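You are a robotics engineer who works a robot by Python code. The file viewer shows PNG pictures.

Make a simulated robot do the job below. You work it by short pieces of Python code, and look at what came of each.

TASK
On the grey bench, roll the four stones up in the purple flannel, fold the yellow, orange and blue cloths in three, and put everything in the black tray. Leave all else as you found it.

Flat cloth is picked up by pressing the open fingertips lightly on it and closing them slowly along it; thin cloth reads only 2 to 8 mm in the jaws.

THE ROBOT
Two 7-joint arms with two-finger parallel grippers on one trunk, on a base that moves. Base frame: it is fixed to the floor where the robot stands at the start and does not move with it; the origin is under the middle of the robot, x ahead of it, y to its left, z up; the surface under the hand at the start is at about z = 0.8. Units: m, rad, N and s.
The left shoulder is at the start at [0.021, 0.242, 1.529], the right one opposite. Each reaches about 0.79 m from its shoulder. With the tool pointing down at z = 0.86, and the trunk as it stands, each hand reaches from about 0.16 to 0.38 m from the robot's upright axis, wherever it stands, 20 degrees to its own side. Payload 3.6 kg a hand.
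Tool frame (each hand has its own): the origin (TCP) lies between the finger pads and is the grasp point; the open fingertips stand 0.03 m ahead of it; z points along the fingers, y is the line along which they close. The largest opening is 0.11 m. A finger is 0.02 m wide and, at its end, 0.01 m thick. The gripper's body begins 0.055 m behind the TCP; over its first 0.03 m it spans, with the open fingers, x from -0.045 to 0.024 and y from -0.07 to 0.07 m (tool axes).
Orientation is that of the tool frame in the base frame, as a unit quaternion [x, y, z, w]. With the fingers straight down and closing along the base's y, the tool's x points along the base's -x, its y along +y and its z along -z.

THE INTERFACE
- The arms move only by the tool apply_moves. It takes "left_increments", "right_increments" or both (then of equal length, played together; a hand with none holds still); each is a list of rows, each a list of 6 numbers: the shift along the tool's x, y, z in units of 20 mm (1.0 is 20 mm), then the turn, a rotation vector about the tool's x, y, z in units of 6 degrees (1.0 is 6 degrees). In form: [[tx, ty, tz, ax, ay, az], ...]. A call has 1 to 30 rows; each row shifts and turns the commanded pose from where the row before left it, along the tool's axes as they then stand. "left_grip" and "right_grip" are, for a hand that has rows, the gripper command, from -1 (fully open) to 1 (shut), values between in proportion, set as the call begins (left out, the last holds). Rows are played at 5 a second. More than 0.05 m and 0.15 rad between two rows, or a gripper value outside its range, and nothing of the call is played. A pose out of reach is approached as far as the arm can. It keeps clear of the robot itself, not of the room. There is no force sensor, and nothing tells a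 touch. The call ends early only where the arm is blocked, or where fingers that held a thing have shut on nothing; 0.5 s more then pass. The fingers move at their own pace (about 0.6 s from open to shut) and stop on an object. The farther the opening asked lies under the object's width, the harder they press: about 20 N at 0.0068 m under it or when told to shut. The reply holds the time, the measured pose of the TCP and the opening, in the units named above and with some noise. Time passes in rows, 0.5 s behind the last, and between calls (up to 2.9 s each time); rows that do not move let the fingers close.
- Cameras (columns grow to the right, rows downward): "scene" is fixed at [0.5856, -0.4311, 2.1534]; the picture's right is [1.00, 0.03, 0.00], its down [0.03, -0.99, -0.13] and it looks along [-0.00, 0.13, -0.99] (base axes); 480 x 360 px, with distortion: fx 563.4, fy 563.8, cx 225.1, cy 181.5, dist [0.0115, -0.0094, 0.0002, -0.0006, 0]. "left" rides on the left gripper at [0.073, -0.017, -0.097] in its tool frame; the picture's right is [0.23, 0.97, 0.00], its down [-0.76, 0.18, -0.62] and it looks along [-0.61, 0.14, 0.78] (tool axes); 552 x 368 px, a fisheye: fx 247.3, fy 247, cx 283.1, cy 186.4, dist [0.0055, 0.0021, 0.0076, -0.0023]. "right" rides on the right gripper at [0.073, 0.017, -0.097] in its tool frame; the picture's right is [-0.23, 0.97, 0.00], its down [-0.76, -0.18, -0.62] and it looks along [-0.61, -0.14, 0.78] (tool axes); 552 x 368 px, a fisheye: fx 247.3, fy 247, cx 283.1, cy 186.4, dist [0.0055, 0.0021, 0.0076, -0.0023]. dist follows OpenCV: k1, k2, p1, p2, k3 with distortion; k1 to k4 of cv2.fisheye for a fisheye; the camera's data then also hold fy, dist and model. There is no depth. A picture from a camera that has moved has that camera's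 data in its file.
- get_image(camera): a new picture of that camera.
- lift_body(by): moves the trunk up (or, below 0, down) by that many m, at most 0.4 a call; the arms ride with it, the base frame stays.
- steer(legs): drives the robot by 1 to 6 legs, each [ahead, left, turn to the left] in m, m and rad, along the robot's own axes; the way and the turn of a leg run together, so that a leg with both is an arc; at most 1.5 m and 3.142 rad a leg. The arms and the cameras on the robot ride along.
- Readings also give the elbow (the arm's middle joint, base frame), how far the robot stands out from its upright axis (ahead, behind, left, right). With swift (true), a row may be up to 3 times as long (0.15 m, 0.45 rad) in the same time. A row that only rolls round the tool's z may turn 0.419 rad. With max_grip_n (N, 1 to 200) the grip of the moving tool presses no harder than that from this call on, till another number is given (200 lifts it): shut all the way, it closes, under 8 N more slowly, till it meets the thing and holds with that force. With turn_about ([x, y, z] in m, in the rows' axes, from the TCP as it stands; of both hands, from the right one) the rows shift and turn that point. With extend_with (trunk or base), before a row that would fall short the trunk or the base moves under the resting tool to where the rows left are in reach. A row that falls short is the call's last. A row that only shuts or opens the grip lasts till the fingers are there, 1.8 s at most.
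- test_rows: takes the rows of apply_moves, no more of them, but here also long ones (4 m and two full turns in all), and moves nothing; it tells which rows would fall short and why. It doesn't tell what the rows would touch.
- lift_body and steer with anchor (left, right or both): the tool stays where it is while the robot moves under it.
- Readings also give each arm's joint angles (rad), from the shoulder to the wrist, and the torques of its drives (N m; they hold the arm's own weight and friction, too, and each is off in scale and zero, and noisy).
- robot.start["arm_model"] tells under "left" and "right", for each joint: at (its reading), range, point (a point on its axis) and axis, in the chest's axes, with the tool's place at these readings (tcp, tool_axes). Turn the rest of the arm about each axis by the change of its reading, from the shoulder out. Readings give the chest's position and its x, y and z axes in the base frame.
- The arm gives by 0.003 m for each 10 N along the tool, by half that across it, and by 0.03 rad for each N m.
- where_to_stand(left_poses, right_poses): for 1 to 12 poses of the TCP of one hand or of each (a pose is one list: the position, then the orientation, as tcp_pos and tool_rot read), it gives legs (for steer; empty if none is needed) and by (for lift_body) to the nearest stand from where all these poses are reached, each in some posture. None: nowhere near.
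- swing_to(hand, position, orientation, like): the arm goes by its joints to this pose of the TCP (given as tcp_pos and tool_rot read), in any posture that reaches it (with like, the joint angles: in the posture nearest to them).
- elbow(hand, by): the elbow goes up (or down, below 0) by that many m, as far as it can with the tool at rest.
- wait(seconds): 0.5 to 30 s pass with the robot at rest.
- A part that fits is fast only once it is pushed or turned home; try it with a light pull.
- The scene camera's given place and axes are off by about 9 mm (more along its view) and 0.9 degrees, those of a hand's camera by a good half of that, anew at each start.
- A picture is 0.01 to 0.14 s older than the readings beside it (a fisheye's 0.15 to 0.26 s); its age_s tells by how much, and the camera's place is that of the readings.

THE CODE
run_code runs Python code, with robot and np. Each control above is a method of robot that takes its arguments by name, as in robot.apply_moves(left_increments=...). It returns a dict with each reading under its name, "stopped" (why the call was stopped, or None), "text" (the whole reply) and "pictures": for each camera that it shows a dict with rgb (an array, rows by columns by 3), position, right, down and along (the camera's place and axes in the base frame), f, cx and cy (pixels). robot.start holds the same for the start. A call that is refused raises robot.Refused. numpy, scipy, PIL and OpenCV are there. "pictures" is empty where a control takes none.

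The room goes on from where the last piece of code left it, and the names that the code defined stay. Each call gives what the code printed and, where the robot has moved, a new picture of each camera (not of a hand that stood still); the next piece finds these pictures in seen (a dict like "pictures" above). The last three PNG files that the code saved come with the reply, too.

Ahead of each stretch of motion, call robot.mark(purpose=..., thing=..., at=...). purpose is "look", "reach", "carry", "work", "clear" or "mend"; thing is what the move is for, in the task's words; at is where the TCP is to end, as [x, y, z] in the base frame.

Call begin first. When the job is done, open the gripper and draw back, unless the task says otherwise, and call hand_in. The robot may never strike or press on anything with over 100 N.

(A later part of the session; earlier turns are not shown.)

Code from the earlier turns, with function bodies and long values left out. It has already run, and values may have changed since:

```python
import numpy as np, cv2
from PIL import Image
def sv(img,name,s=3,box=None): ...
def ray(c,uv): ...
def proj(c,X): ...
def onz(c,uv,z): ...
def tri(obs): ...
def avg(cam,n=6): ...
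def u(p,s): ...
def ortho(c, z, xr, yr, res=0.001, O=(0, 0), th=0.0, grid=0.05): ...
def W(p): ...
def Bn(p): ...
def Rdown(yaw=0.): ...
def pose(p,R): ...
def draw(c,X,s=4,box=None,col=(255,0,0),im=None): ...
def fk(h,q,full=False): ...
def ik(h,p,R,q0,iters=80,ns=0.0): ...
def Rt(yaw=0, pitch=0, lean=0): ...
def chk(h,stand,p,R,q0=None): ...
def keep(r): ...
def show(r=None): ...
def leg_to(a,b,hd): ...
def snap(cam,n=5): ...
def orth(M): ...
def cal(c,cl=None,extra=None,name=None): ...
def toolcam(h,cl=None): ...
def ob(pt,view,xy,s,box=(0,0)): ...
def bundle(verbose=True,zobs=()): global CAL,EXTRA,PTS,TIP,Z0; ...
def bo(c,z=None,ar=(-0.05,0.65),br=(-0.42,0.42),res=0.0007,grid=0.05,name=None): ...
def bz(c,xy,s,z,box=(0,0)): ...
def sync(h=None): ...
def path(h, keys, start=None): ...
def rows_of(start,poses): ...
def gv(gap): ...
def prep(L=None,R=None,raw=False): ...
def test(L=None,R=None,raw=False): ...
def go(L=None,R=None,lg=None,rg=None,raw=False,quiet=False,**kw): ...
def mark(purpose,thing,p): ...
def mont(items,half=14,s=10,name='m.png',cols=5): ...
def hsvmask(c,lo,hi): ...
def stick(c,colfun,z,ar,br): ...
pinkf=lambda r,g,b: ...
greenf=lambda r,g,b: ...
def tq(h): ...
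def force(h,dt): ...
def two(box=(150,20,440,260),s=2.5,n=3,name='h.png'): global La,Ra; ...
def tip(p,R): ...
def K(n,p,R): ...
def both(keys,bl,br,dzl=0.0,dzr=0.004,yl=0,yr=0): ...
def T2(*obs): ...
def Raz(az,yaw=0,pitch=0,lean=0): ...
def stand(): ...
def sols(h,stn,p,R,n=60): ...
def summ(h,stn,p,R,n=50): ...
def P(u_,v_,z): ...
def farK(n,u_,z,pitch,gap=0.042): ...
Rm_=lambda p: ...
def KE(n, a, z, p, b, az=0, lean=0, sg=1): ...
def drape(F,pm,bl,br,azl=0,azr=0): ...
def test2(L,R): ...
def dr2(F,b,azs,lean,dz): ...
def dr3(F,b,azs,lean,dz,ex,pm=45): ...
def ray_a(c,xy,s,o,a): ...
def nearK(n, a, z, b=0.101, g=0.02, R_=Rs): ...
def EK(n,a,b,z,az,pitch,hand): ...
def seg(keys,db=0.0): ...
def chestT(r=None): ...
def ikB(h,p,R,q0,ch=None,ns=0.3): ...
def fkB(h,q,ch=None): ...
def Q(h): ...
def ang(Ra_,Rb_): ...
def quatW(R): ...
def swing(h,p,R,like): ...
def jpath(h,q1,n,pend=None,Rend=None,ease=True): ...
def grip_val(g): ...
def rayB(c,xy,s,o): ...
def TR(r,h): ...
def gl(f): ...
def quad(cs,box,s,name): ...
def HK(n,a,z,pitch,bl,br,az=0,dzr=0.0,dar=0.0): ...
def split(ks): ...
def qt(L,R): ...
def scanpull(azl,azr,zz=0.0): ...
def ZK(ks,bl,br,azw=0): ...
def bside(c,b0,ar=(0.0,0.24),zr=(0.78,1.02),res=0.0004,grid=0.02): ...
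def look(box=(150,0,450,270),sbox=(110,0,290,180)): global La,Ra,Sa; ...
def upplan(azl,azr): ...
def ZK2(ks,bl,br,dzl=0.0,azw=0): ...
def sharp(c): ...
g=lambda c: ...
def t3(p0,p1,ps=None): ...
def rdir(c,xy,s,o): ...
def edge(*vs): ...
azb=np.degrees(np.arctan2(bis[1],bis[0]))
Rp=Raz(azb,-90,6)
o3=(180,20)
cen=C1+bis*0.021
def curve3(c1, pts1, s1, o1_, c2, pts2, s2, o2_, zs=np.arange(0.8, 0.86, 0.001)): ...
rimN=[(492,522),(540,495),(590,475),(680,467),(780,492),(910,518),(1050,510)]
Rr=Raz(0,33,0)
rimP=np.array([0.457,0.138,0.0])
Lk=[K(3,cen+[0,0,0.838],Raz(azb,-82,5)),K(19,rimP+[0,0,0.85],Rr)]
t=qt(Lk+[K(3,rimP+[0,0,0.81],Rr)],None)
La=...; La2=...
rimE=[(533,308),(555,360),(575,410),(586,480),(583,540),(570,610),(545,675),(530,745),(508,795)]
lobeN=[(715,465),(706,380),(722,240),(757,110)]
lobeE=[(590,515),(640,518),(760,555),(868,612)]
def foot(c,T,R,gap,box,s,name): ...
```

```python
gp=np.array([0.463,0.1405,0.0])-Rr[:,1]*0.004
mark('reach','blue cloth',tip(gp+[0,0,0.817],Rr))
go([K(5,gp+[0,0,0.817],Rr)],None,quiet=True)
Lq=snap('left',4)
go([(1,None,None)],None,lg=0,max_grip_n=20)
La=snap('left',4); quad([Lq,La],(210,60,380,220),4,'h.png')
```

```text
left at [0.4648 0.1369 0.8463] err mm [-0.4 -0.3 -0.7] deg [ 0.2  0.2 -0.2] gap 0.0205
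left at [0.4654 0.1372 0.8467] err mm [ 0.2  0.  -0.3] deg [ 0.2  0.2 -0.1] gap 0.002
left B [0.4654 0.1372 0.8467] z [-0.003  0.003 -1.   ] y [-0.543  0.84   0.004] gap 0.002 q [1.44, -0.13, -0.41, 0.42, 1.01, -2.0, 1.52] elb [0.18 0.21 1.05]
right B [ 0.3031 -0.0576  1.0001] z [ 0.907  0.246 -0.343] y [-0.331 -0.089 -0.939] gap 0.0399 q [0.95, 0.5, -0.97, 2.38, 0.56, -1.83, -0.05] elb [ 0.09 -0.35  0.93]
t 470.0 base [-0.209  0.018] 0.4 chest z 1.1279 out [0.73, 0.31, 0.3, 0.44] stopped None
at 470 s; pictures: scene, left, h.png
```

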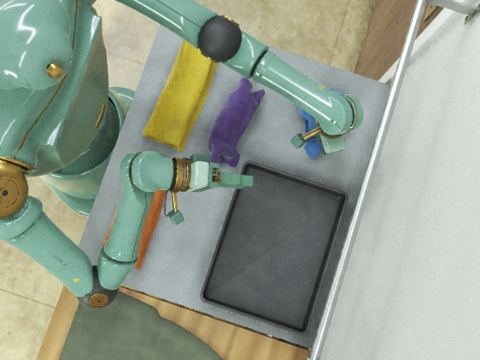

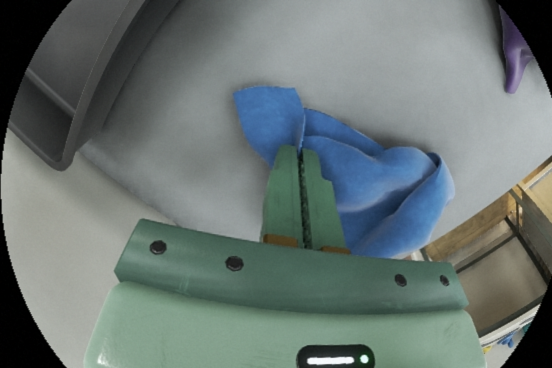

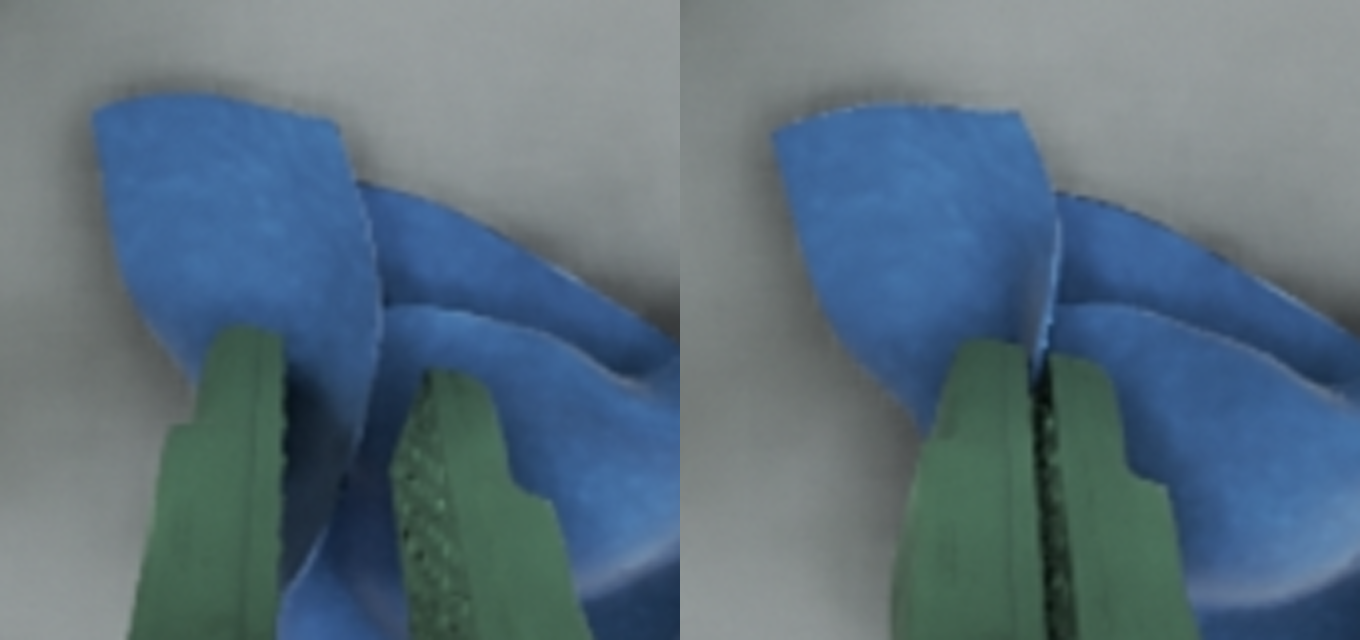

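```python
Lk=[K(7,np.array([0.455,0.15,0.90]),Raz(0,0,10)),K(18,np.array([0.43,0.17,1.04]),Raz(0,-90,52))]
t=qt(Lk,None); print(t)
if 'every row' in t:
    mark('carry','blue cloth',np.array([0.35,0.17,1.22]))
    go(Lk,None,quiet=True)
    keep(robot.lift_body(by=0.16)); sync(); show()
```

```text
every row is in reach
left at [0.4057 0.1693 1.0584] err mm [-0.7 -0.7 -0.1] deg [ 0.1  0.1 -0.1] gap 0.002
left B [0.4065 0.1698 1.2166] z [ 0.791  0.002 -0.612] y [ 0.612 -0.002  0.791] gap 0.002 q [1.19, 0.42, -0.79, 1.75, 1.08, -1.95, -0.15] elb [0.11 0.37 1.18]
right B [ 0.3036 -0.057   1.159 ] z [ 0.906  0.241 -0.347] y [-0.335 -0.09  -0.938] gap 0.0399 q [0.73, 0.39, -0.8, 2.21, 0.51, -1.66, -0.31] elb [ 0.04 -0.32  1.07]
t 477.9 base [-0.209  0.018] 0.4 chest z 1.2878 out [0.64, 0.31, 0.42, 0.41] stopped None
at 478 s; pictures: scene, right, left
```

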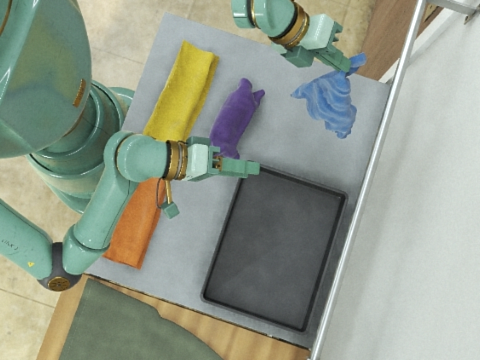

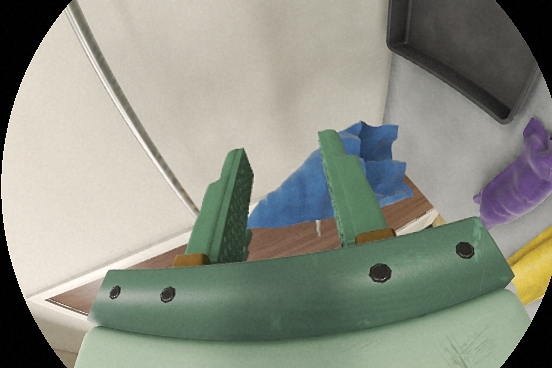

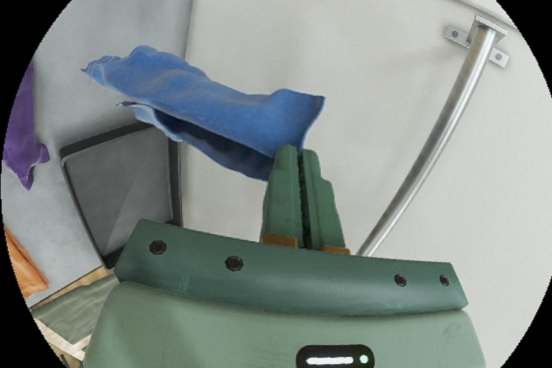

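```python
La=snap('left',6); Ra=snap('right',6); Sa=snap('scene',6)
sv(g(La),'l.png',5,(70,30,340,200)); sv(g(Ra),'r.png',6,(235,105,430,245)); sv(g(Sa),'s.png',9,(280,40,380,150))
```

```text
at 481 s; pictures: l.png, r.png, s.png
```

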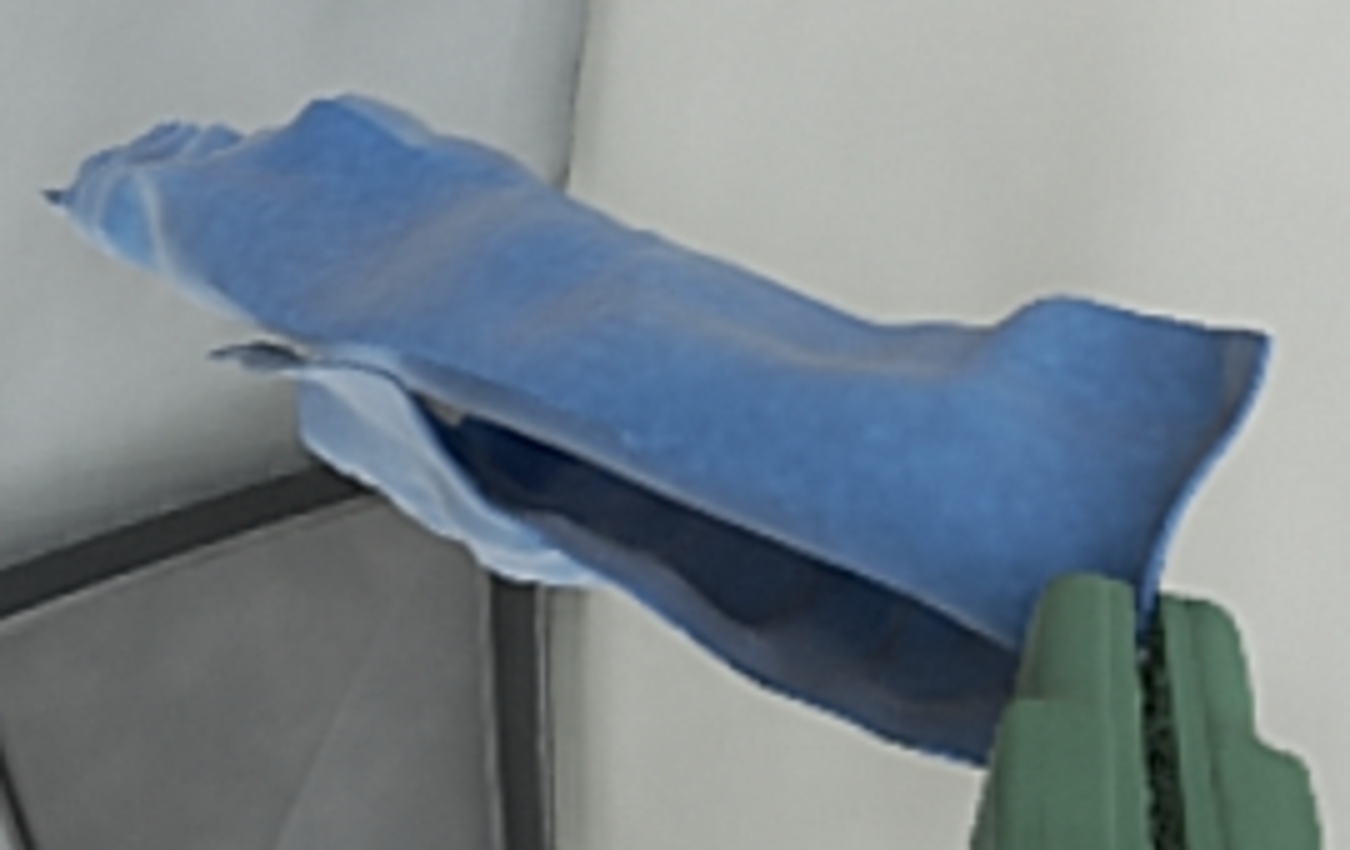

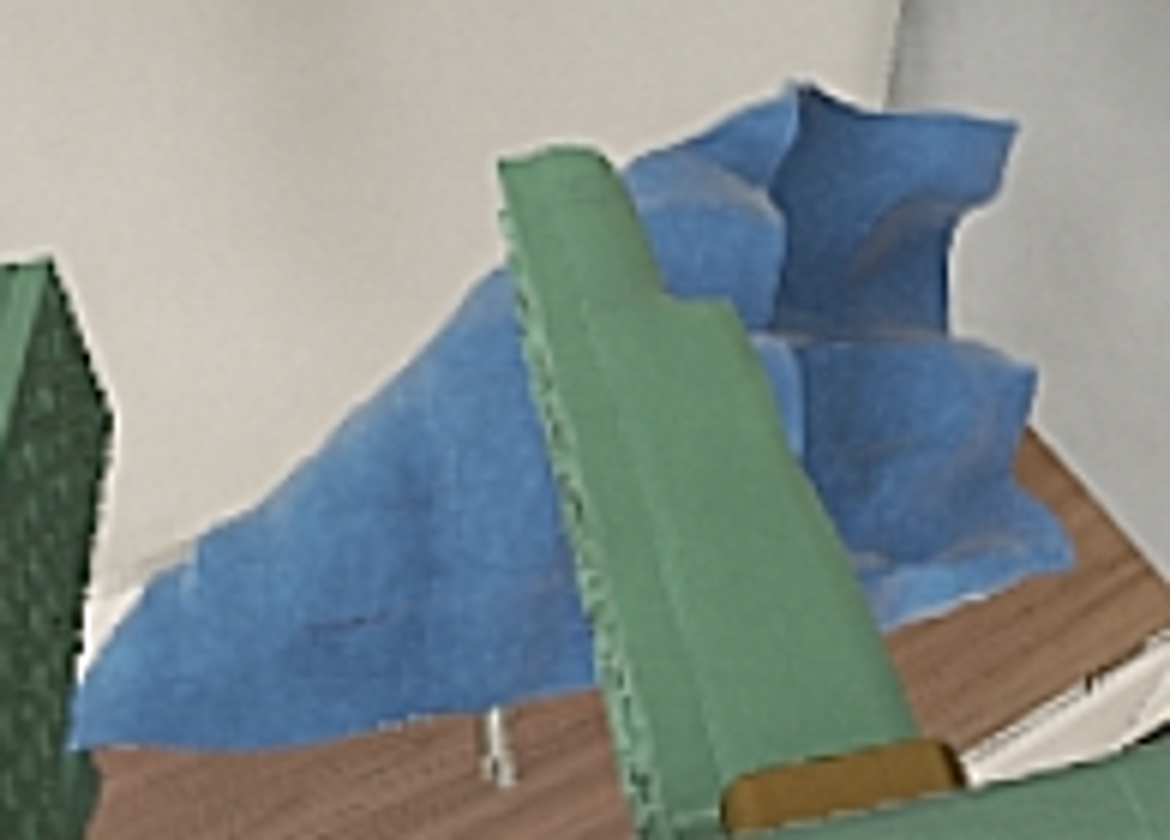

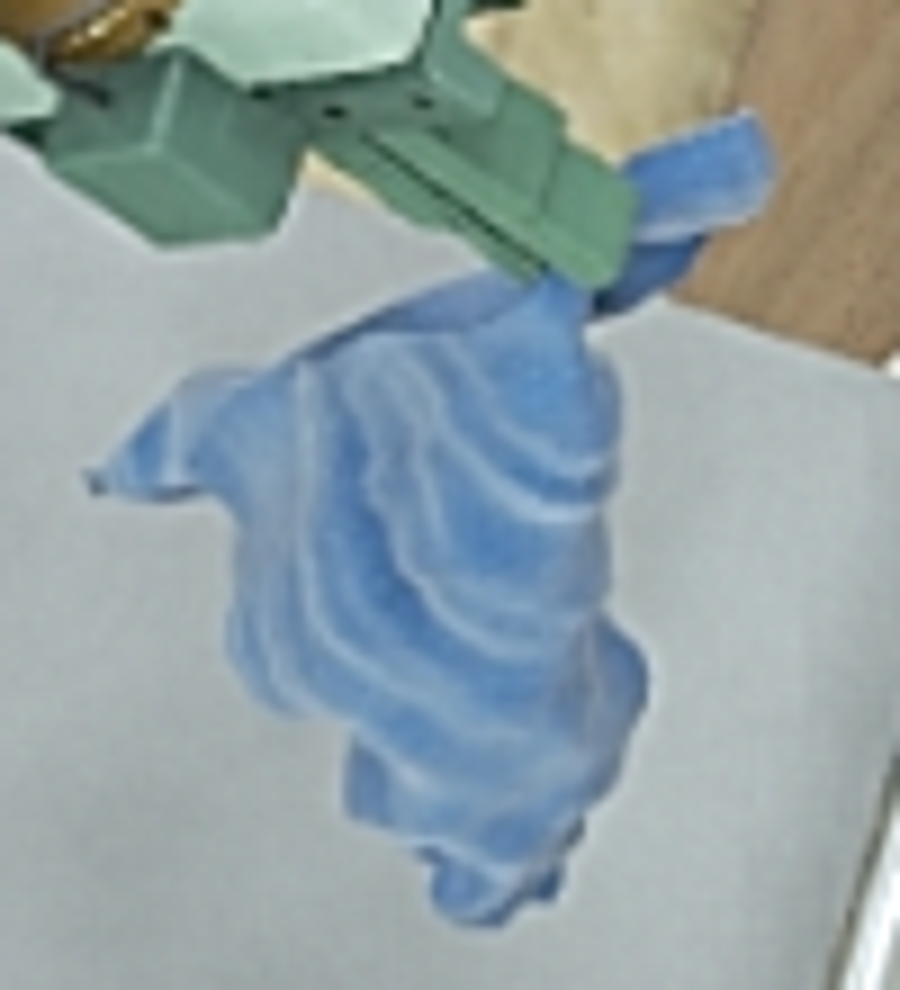

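```python
oL=(70,30); oR=(235,105); oS=(280,40)
PLs={'L1':(45,195),'L2':(210,355),'L3':(305,435),'L4':(345,97),'L5':(175,125),'L6':(500,575),'L7':(110,250)}
PRs={'R1':(797,85),'R2':(1018,123),'R3':(1037,368),'R4':(1073,565),'R5':(800,345),'R6':(965,215),'R7':(1015,480)}
PSs={'S1':(85,480),'S2':(460,922),'S3':(555,895),'S4':(350,810),'S5':(290,715),'S6':(648,690),'S7':(230,640),'S8':(200,375)}
print('C1',T2((La,(1270,337),5,oL),(Sa,(752,112),9,oS)))
for kr,pr in PRs.items():
    res=[]
    for kl,pl in PLs.items():
        X,e=T2((La,pl,5,oL),(Ra,pr,6,oR))
        if max(e)<0.006 and 0.8<X[2]<1.2: res.append((kl,np.round(X,3).tolist(),max(e)))
    for ks_,ps in PSs.items():
        X,e=T2((Sa,ps,9,oS),(Ra,pr,6,oR))
        if max(e)<0.006 and 0.8<X[2]<1.2: res.append((ks_,np.round(X,3).tolist(),max(e)))
    print(kr,res)
for kl,pl in PLs.items():
    res=[]
    for ks_,ps in PSs.items():
        X,e=T2((Sa,ps,9,oS),(La,pl,5,oL))
        if max(e)<0.006 and 0.8<X[2]<1.2: res.append((ks_,np.round(X,3).tolist(),max(e)))
    print(kl,res)
```

```text
C1 (array([0.4514, 0.2075, 1.1959]), [0.002, 0.002])
R1 [('L6', [0.457, 0.065, 0.989], 0.0041), ('S2', [0.478, 0.093, 0.965], 0.0035), ('S3', [0.5, 0.113, 0.947], 0.0024)]
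R2 [('L3', [0.434, 0.088, 0.923], 0.0033)]
R3 [('L2', [0.396, 0.129, 0.944], 0.0015), ('S7', [0.408, 0.157, 0.921], 0.0024)]
R4 [('L1', [0.36, 0.178, 0.941], 0.0018), ('S1', [0.361, 0.179, 0.941], 0.002), ('S8', [0.381, 0.227, 0.905], 0.001)]
R5 [('S5', [0.42, 0.119, 1.003], 0.0023)]
R6 [('L3', [0.424, 0.1, 0.949], 0.0023), ('S4', [0.447, 0.125, 0.926], 0.0004), ('S6', [0.518, 0.207, 0.846], 0.0054)]
R7 [('L5', [0.396, 0.187, 0.93], 0.0016)]
L1 [('S1', [0.358, 0.179, 0.944], 0.0004)]
L2 [('S8', [0.369, 0.172, 1.058], 0.0029)]
L3 [('S7', [0.399, 0.131, 1.012], 0.0002), ('S8', [0.372, 0.164, 1.085], 0.0015)]
L4 []
L5 [('S7', [0.411, 0.176, 0.866], 0.0002), ('S8', [0.377, 0.197, 0.991], 0.002)]
L6 [('S4', [0.435, 0.094, 1.036], 0.0004), ('S5', [0.418, 0.107, 1.058], 0.0053)]
L7 [('S1', [0.362, 0.17, 0.976], 0.0047)]
at 481 s; pictures: none, as the robot has not moved
```

```python
zs=np.arange(0.85,1.21,0.002)
e2L=[(985,770),(880,735),(760,680),(660,610),(540,540),(460,470),(410,390),(330,365),(210,355)]
ridgeL=[(1015,650),(800,545),(620,450),(450,385),(300,340),(170,280),(45,195)]
e1L=[(1270,337),(1060,297),(880,325),(700,255),(560,190),(450,135),(345,97),(270,130)]
botR=[(75,748),(250,750),(450,715),(595,690),(890,630),(1073,565)]
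midR=[(755,335),(800,345),(950,340),(1037,368)]
e2S=[(530,280),(490,315),(450,330),(360,335),(300,360),(200,375),(85,480)]
print('e2L x botR');print(curve3(La,e2L,5,oL,Ra,botR,6,oR,zs))
print('e2L x e2S');print(curve3(La,e2L,5,oL,Sa,e2S,9,oS,zs))
print('ridgeL x botR');print(curve3(La,ridgeL,5,oL,Ra,botR,6,oR,zs))
print('ridgeL x S');print(curve3(La,ridgeL,5,oL,Sa,[(490,270),(350,330),(290,360),(200,375),(85,480)],9,oS,zs))
```

```text
e2L x botR
[[0.4162 0.1499 1.192  1.4   ]
 [0.4089 0.1511 1.18   6.6   ]
 [0.4022 0.1528 1.164  5.4   ]
 [0.3992 0.1551 1.146  1.9   ]
 [0.3935 0.1573 1.124  4.3   ]
 [0.391  0.161  1.104  0.8   ]
 [0.3903 0.1687 1.088  2.6   ]
 [0.3844 0.1679 1.068  2.6   ]
 [0.3722 0.1629 1.036  2.5   ]]
e2L x e2S
[[0.4131 0.1527 1.194  0.7   ]
 [0.4065 0.1535 1.182  6.7   ]
 [0.4003 0.1548 1.166  1.8   ]
 [0.3961 0.1583 1.15   2.9   ]
 [0.391  0.16   1.128  5.1   ]
 [0.3879 0.1642 1.11   0.3   ]
 [0.3884 0.1705 1.092  1.    ]
 [0.3814 0.1711 1.076  3.7   ]
 [0.3678 0.1688 1.052  2.8   ]]
ridgeL x botR
[[ 0.4225  0.1638  1.188   0.6   ]
 [ 0.4105  0.1685  1.16    2.4   ]
 [ 0.4041  0.1704  1.128   2.5   ]
 [ 0.3945  0.1706  1.094   2.9   ]
 [ 0.3828  0.1697  1.058   3.6   ]
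 [ 0.3715  0.1715  1.012   2.1   ]
 [ 0.3585  0.1781  0.94   14.1   ]]
ridgeL x S
[[ 0.4163  0.1684  1.192  29.5   ]
 [ 0.4085  0.1701  1.162   3.6   ]
 [ 0.4013  0.1727  1.132   3.5   ]
 [ 0.3924  0.1724  1.098   3.7   ]
 [ 0.3792  0.1735  1.068   0.7   ]
 [ 0.3681  0.1757  1.026   1.8   ]
 [ 0.3579  0.1789  0.944   2.6   ]]
at 481 s; pictures: none, as the robot has not moved
```

```python
Rk=[K(12,np.array([0.315,0.035,1.02]),Raz(52,90,80))]
t=qt(None,Rk); print(t)
if 'every row' in t:
    mark('reach','blue cloth',Rk[-1][1])
    go(None,Rk)
    Ra0=Ra; Ra=snap('right',8); sv(g(Ra),'r.png',4,(120,10,440,210))
```

```text
every row is in reach
right at [0.2965 0.0113 1.0263] err mm [-0.3 -0.4  1.1] deg [ 0.2 -0.3  0. ] gap 0.0399
left B [0.4059 0.1693 1.2181] z [ 0.791  0.002 -0.612] y [ 0.612 -0.002  0.791] gap 0.002 q [1.2, 0.42, -0.79, 1.75, 1.08, -1.95, -0.15] elb [0.11 0.37 1.18]
right B [0.2965 0.0113 1.0263] z [ 0.606  0.777 -0.169] y [-0.103 -0.134 -0.986] gap 0.0399 q [0.74, 0.59, -1.16, 1.8, 0.18, -0.26, -0.78] elb [ 0.02 -0.38  1.08]
t 485.0 base [-0.209  0.018] 0.4 chest z 1.288 out [0.64, 0.31, 0.42, 0.46] stopped None
at 485 s; pictures: scene, right, r.png
```

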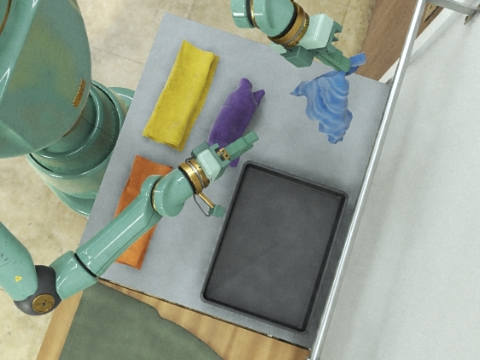

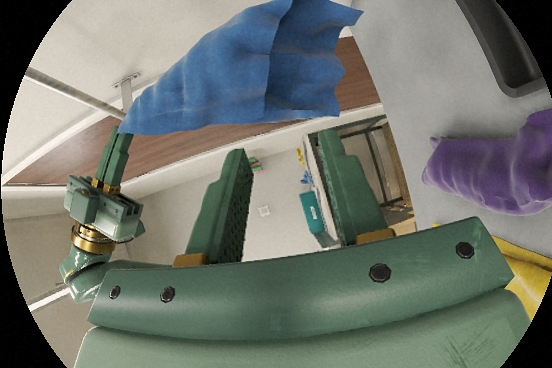

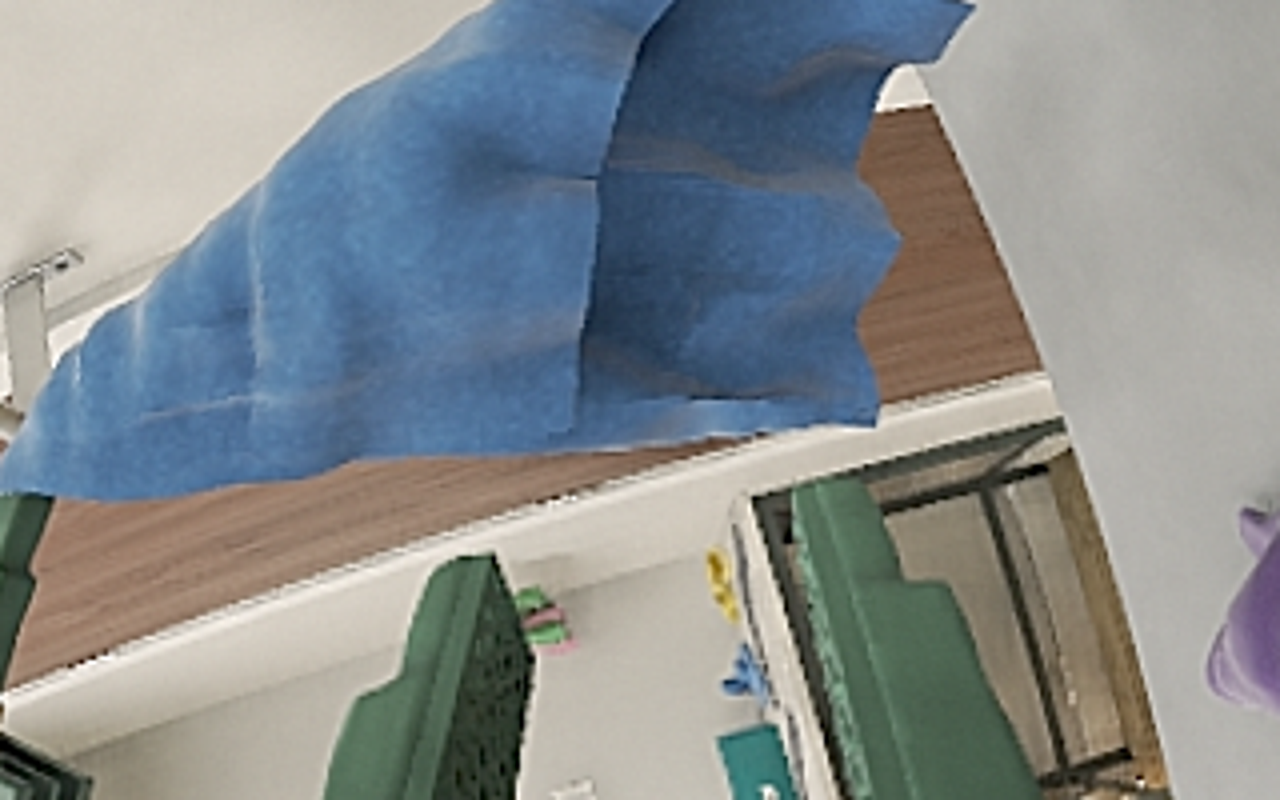

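```python
La=snap('left',8); Sa=snap('scene',8)
sv(g(La),'l.png',7,(70,30,220,150)); sv(g(Ra),'r.png',7,(225,0,375,135)); sv(g(Sa),'s.png',9,(280,40,380,150))
```

```text
at 485 s; pictures: l.png, r.png, s.png
```

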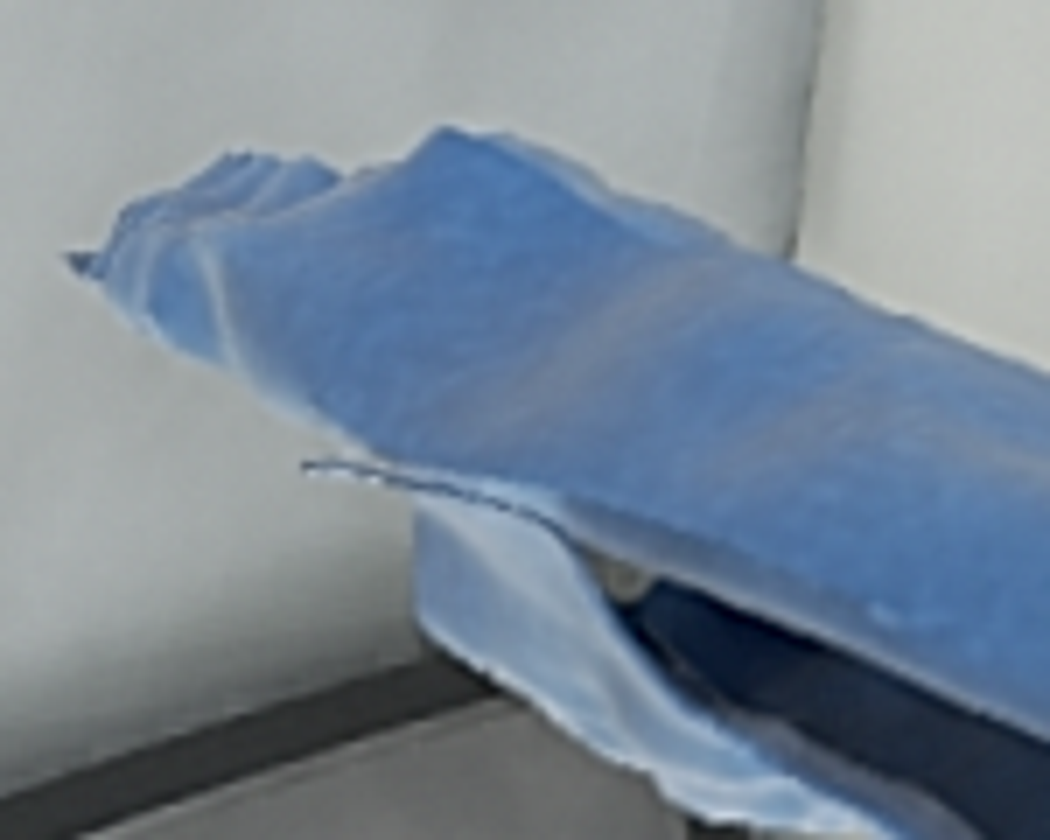

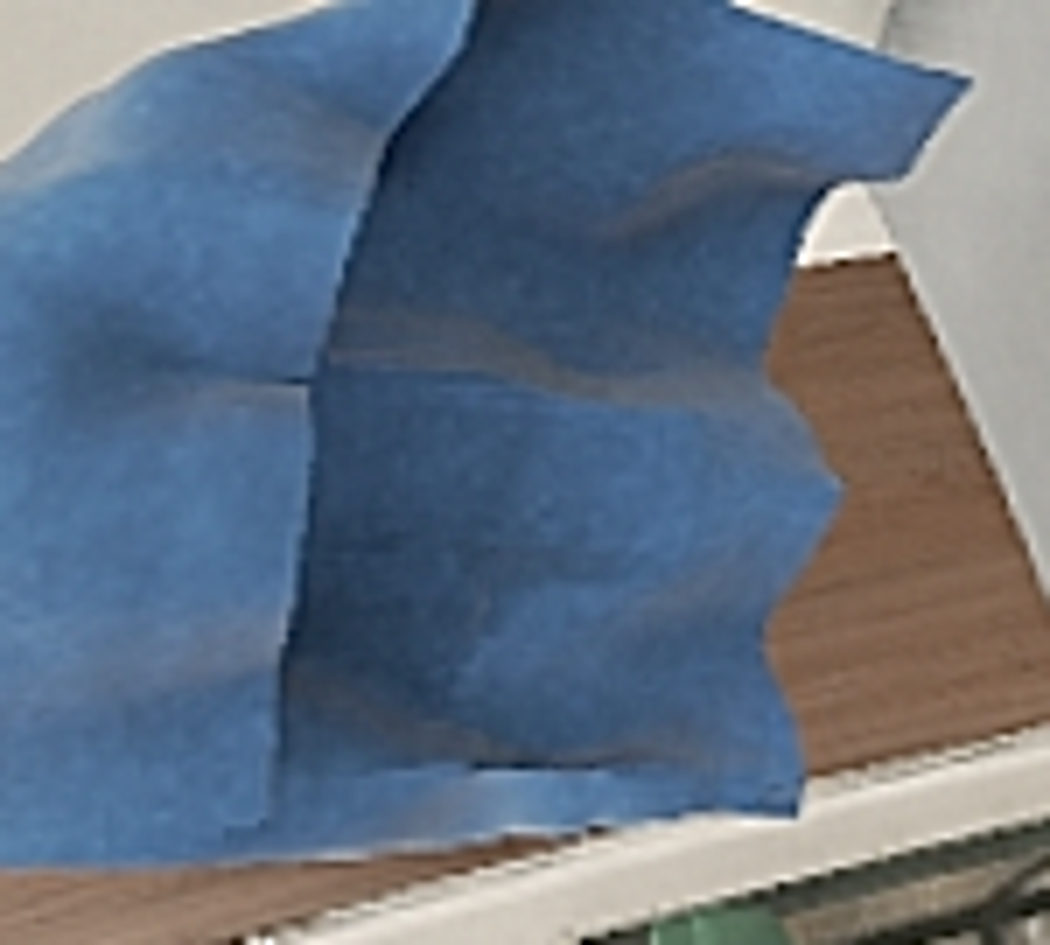

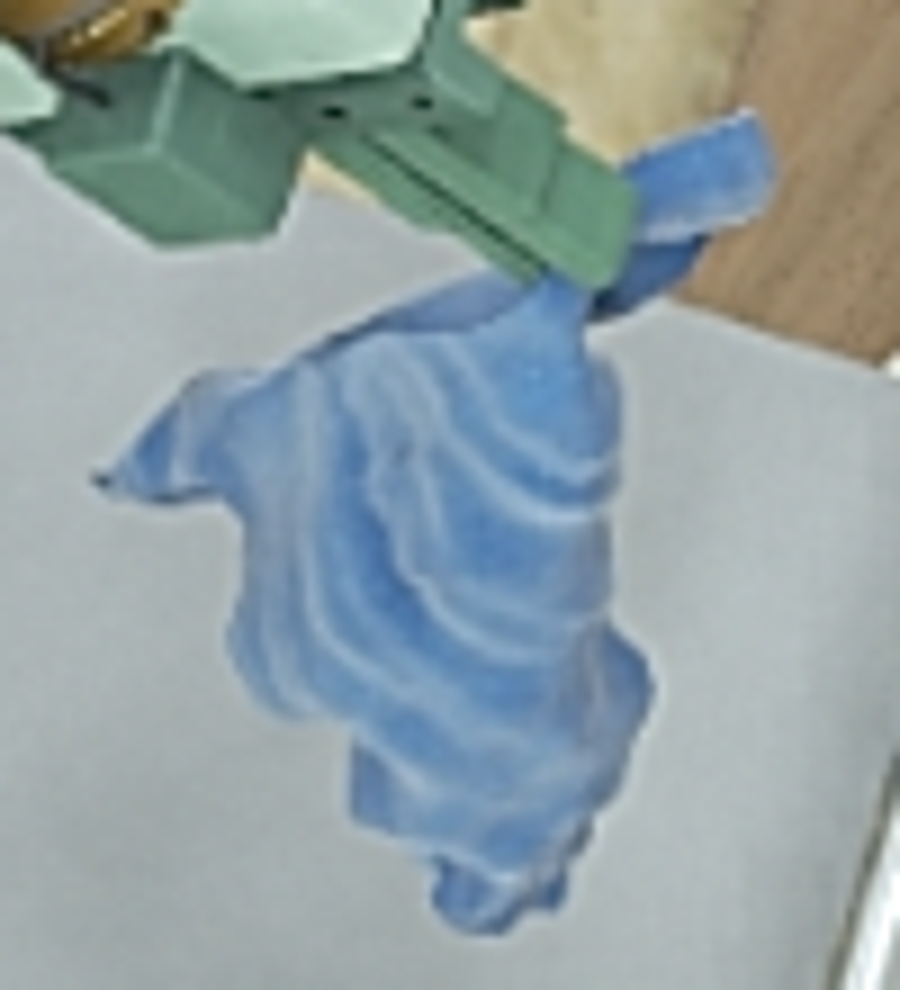

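```python
oL7=(70,30); oR7=(225,0)
print('B',T2((La,(302,467),7,oL7),(Ra,(268,825),7,oR7)))
print('D',T2((La,(65,258),7,oL7),(Ra,(797,817),7,oR7),(Sa,(93,480),9,oS)))
print('E',T2((Ra0,(1018,123),6,oR),(Ra,(972,77),7,oR7)))
print('mid',T2((Ra0,(1037,368),6,oR),(Ra,(842,487),7,oR7)))
print('fold',T2((Ra0,(800,345),6,oR),(Ra,(312,385),7,oR7)))
lowE=[(268,825),(277,740),(287,650),(303,530),(312,385),(345,270),(390,140),(465,40)]
print(curve3(Ra,lowE,7,oR7,La,[(302,467),(360,480),(415,500),(415,560),(420,625),(490,675),(580,745),(655,780),(690,815),(860,830)],7,oL7,np.arange(0.95,1.06,0.002)))
print(curve3(Ra,lowE,7,oR7,Sa,[(120,490),(170,500),(230,497),(243,530),(230,640),(270,705),(350,722),(420,800),(500,870)],9,oS,np.arange(0.95,1.06,0.002)))
print(curve3(La,[(302,467),(400,478),(470,495),(555,528),(610,610),(700,705),(800,775)],7,oL7,Ra,[(268,825),(225,835),(200,865),(0,868),(-300,880),(-700,940)],7,oR7,zs))
```

```text
B (array([0.3779, 0.1628, 1.0279]), [0.002, 0.002])
D (array([0.3608, 0.1803, 0.9413]), [0.0019, 0.002, 0.0002])
E (array([0.476 , 0.1309, 0.8765]), [0.0002, 0.0002])
mid (array([0.4101, 0.1547, 0.9218]), [0.0005, 0.0005])
fold (array([0.4227, 0.1132, 1.0049]), [0.0031, 0.0031])
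[[  0.3625   0.1101   1.028  267.8   ]
 [  0.3673   0.0941   1.024  301.6   ]
 [  0.4057   0.1566   1.018   76.8   ]
 [  0.4082   0.1218   1.012   21.3   ]
 [  0.4213   0.105    1.006   12.9   ]
 [  0.4318   0.0948   0.998   20.8   ]
 [  0.4445   0.0848   0.988   32.2   ]
 [  0.4509   0.0747   0.976   22.    ]]
[[  0.3625   0.1101   1.028  169.7   ]
 [  0.3673   0.0941   1.024  194.6   ]
 [  0.4057   0.1566   1.018   51.1   ]
 [  0.4082   0.1218   1.012    3.2   ]
 [  0.4345   0.1263   1.004   15.9   ]
 [  0.4521   0.1235   0.994   30.7   ]
 [  0.4688   0.1147   0.982   13.5   ]
 [  0.4829   0.1104   0.966    8.8   ]]
[[ 0.376   0.1637  1.028  25.5   ]
 [ 0.3822  0.1677  1.052   4.4   ]
 [ 0.3864  0.1687  1.066   2.    ]
 [ 0.3907  0.1686  1.082   3.6   ]
 [ 0.3919  0.1625  1.094   4.6   ]
 [ 0.3959  0.1554  1.108   5.3   ]
 [ 0.3991  0.1532  1.124   3.    ]]
at 485 s; pictures: none, as the robot has not moved
```

```python
Lk=[K(17,np.array([0.42,0.05,1.205]),Raz(18,-90,52))]
Rk=[K(17,np.array([0.305,0.005,1.04]),Raz(8,0,90))]
t=qt(Lk,Rk); print(t)
print(qt(None,Rk+[K(6,np.array([0.39,0.017,1.05]),Raz(8,0,90))]))
if 'every row' in t:
    mark('reach','blue cloth',Rk[-1][1])
    go(Lk,Rk)
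```

```text
every row is in reach
every row is in reach
left at [0.3965 0.0419 1.2254] err mm [-1.  -0.8  1.9] deg [-0.2  0.1 -0.2] gap 0.002
right at [0.2752 0.0007 1.0408] err mm [-0.  -0.1  0.8] deg [ 0.2 -0.1  0. ] gap 0.0399
left B [0.3965 0.0419 1.2254] z [ 0.749  0.239 -0.618] y [0.588 0.191 0.786] gap 0.002 q [1.29, -0.06, -0.88, 1.41, 0.95, -2.36, 0.36] elb [0.14 0.22 1.2 ]
right B [0.2752 0.0007 1.0408] z [0.99  0.14  0.003] y [-0.14   0.99   0.003] gap 0.0399 q [0.12, 0.03, -0.72, 1.88, -0.88, -0.78, 1.24] elb [-0.12 -0.21  0.98]
t 489.7 base [-0.209  0.018] 0.4 chest z 1.2883 out [0.63, 0.31, 0.3, 0.31] stopped None
at 490 s; pictures: scene, right, left
```

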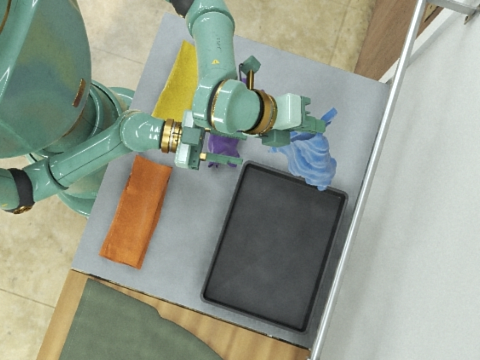

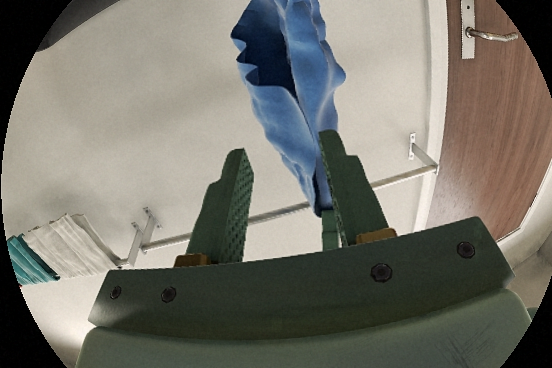

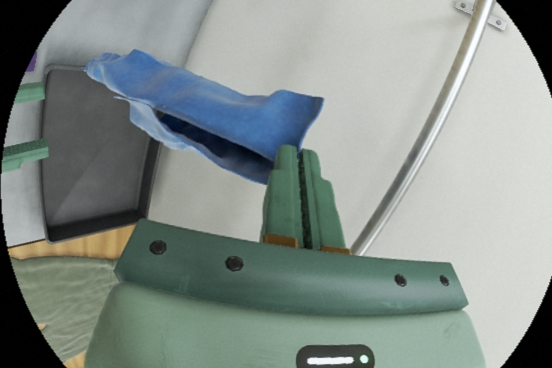

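```python
La=snap('left',6); Ra=snap('right',6); Sa=snap('scene',6)
sv(g(La),'l.png',5,(0,30,250,190)); sv(g(Ra),'r.png',5,(210,0,380,225)); sv(g(Sa),'s.png',8,(190,90,350,200))
```

```text
at 490 s; pictures: l.png, r.png, s.png
```

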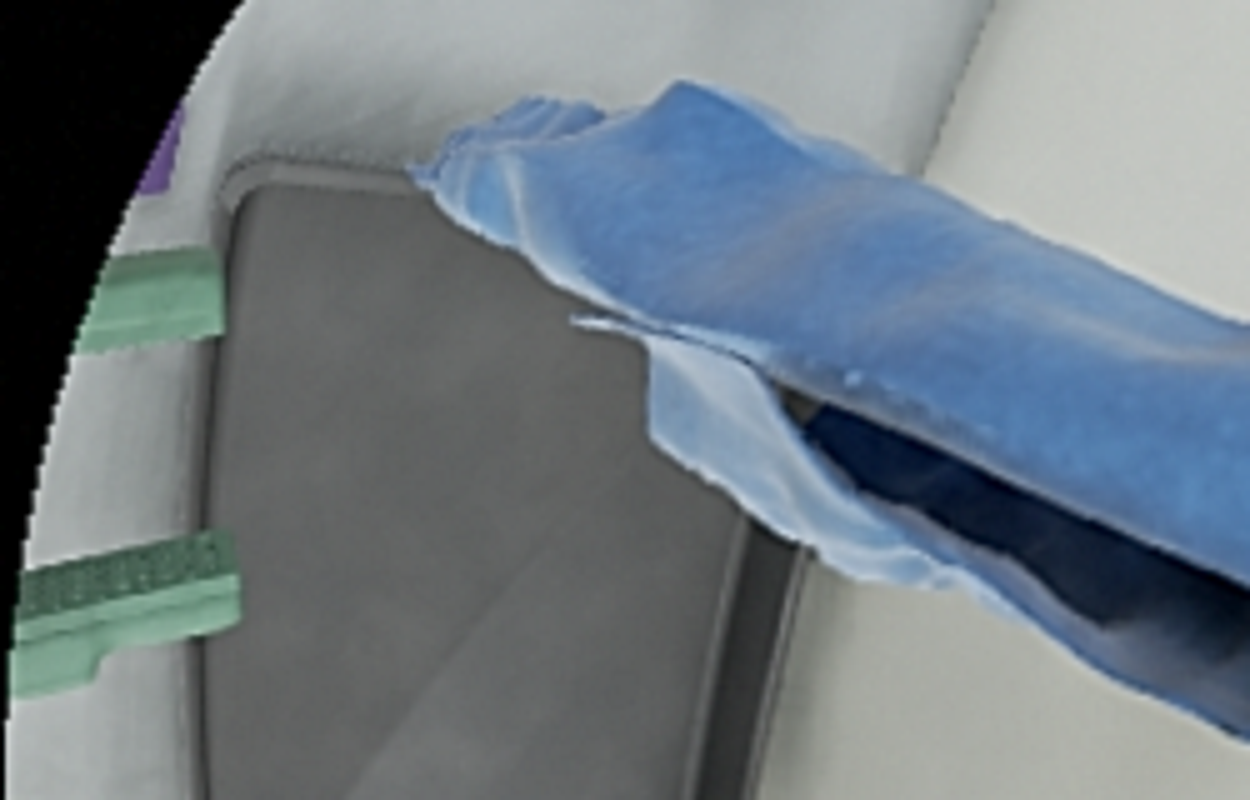

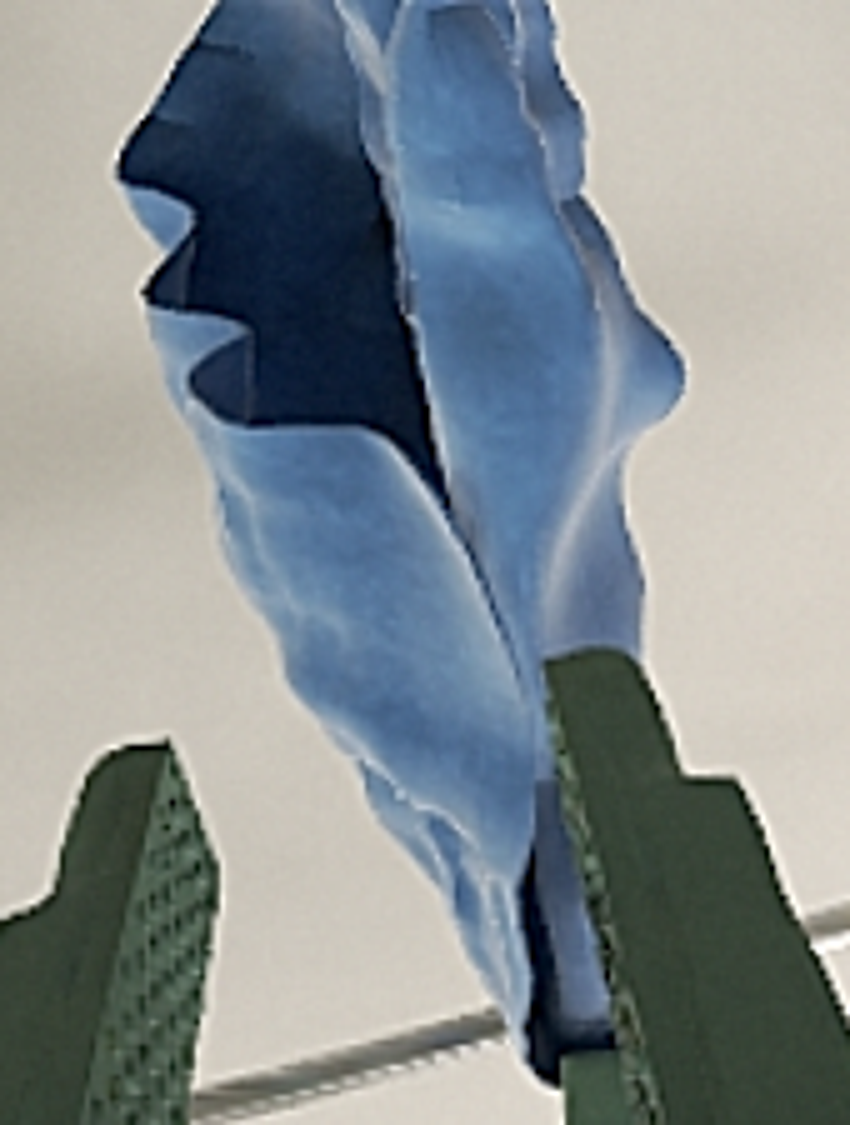

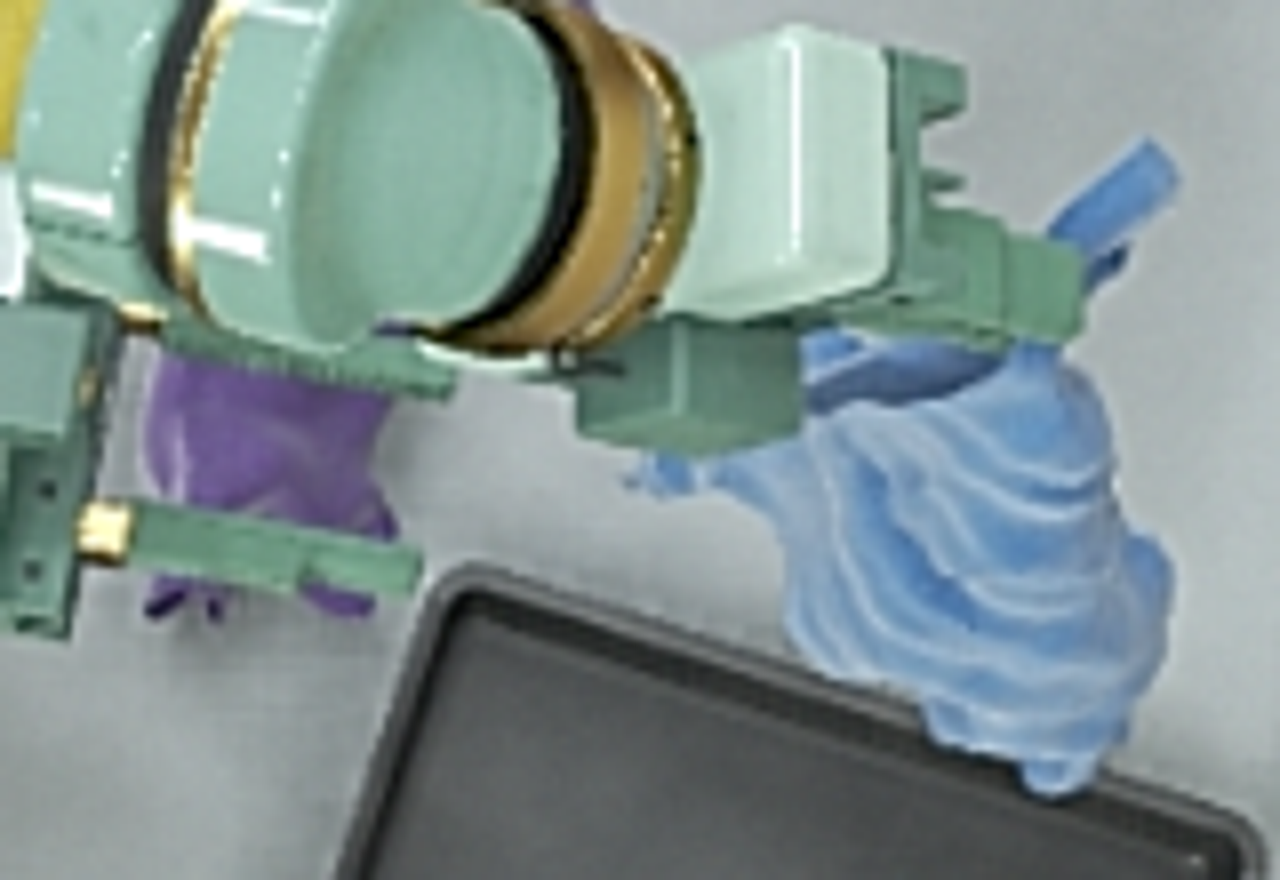

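```python
oL=(0,30); oR=(210,0); oS=(190,90)
bnd=[(190,375),(240,425),(300,428),(375,430),(410,460),(445,505),(480,585),(510,655),(532,720),(532,850),(520,900),(525,1040)]
print(curve3(La,[(572,320),(645,340),(650,435),(620,320),(680,330),(750,360),(790,420),(860,490)],5,oL,Ra,bnd,5,oR,np.arange(1.0,1.13,0.001)))
print('tip scene',T2((La,(572,320),5,oL),(Sa,(690,480),8,oS)),T2((La,(572,320),5,oL),(Sa,(715,470),8,oS)))
print('ridge',curve3(La,[(440,200),(520,250),(580,295),(630,315),(780,375),(900,430)],5,oL,Ra,[(340,0),(365,130),(395,230),(415,340),(450,500),(500,620),(535,780),(545,900)],5,oR,np.arange(0.92,1.16,0.002)))
cc=cal(Ra)
for X in [(0.373,0.027,1.035),(0.373,0.027,1.06),(0.383,0.027,1.035)]:
    print(X,np.round((np.asarray(proj(cc,W(np.array(X)))).ravel()+0.5-np.array(oR))*5))
```

```text
[[ 0.3693  0.0287  1.035  10.5   ]
 [ 0.3774  0.031   1.054   0.4   ]
 [ 0.3985  0.0017  1.021   0.9   ]
 [ 0.3785  0.0301  1.037  13.2   ]
 [ 0.3897  0.0306  1.042   5.8   ]
 [ 0.4126  0.0233  1.032   0.8   ]
 [ 0.384   0.0333  1.102   1.4   ]
 [ 0.3875  0.0296  1.121   0.4   ]]
tip scene (array([0.3663, 0.0283, 1.038 ]), [0.0021, 0.0021]) (array([0.3687, 0.0304, 1.0394]), [0.0012, 0.0012])
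ridge [[ 0.3571  0.0346  0.954  52.6   ]
 [ 0.3738  0.0292  0.976   1.2   ]
 [ 0.3768  0.0293  1.016   2.3   ]
 [ 0.3833  0.0296  1.03    1.3   ]
 [ 0.3905  0.0352  1.084   1.    ]
 [ 0.3981  0.0364  1.112   2.4   ]]
(0.373, 0.027, 1.035) [441. 499.]
(0.373, 0.027, 1.06) [472. 637.]
(0.383, 0.027, 1.035) [430. 483.]
at 490 s; pictures: none, as the robot has not moved
```

```python
Rb=Raz(-8,0,90)
gB=np.array([0.388,0.0265,1.052])
Rk=[K(8,gB-Rb[:,2]*0.024,Rb)]
t=qt(None,Rk+[K(3,gB,Rb)]); print(t)
if 'every row' in t:
    mark('reach','blue cloth',tip(gB,Rb))
    go(None,Rk,rg=0.018,quiet=True)
    La=snap('left',6); Ra=snap('right',6)
    sv(g(La),'l.png',7,(40,50,190,170)); sv(g(Ra),'r.png',6,(200,40,360,210))
```

```text
every row is in reach
right at [0.3341 0.0347 1.0535] err mm [-0.4  0.6  1.5] deg [ 0.1 -0.5  0.2] gap 0.0179
at 493 s; pictures: scene, right, l.png, r.png
```

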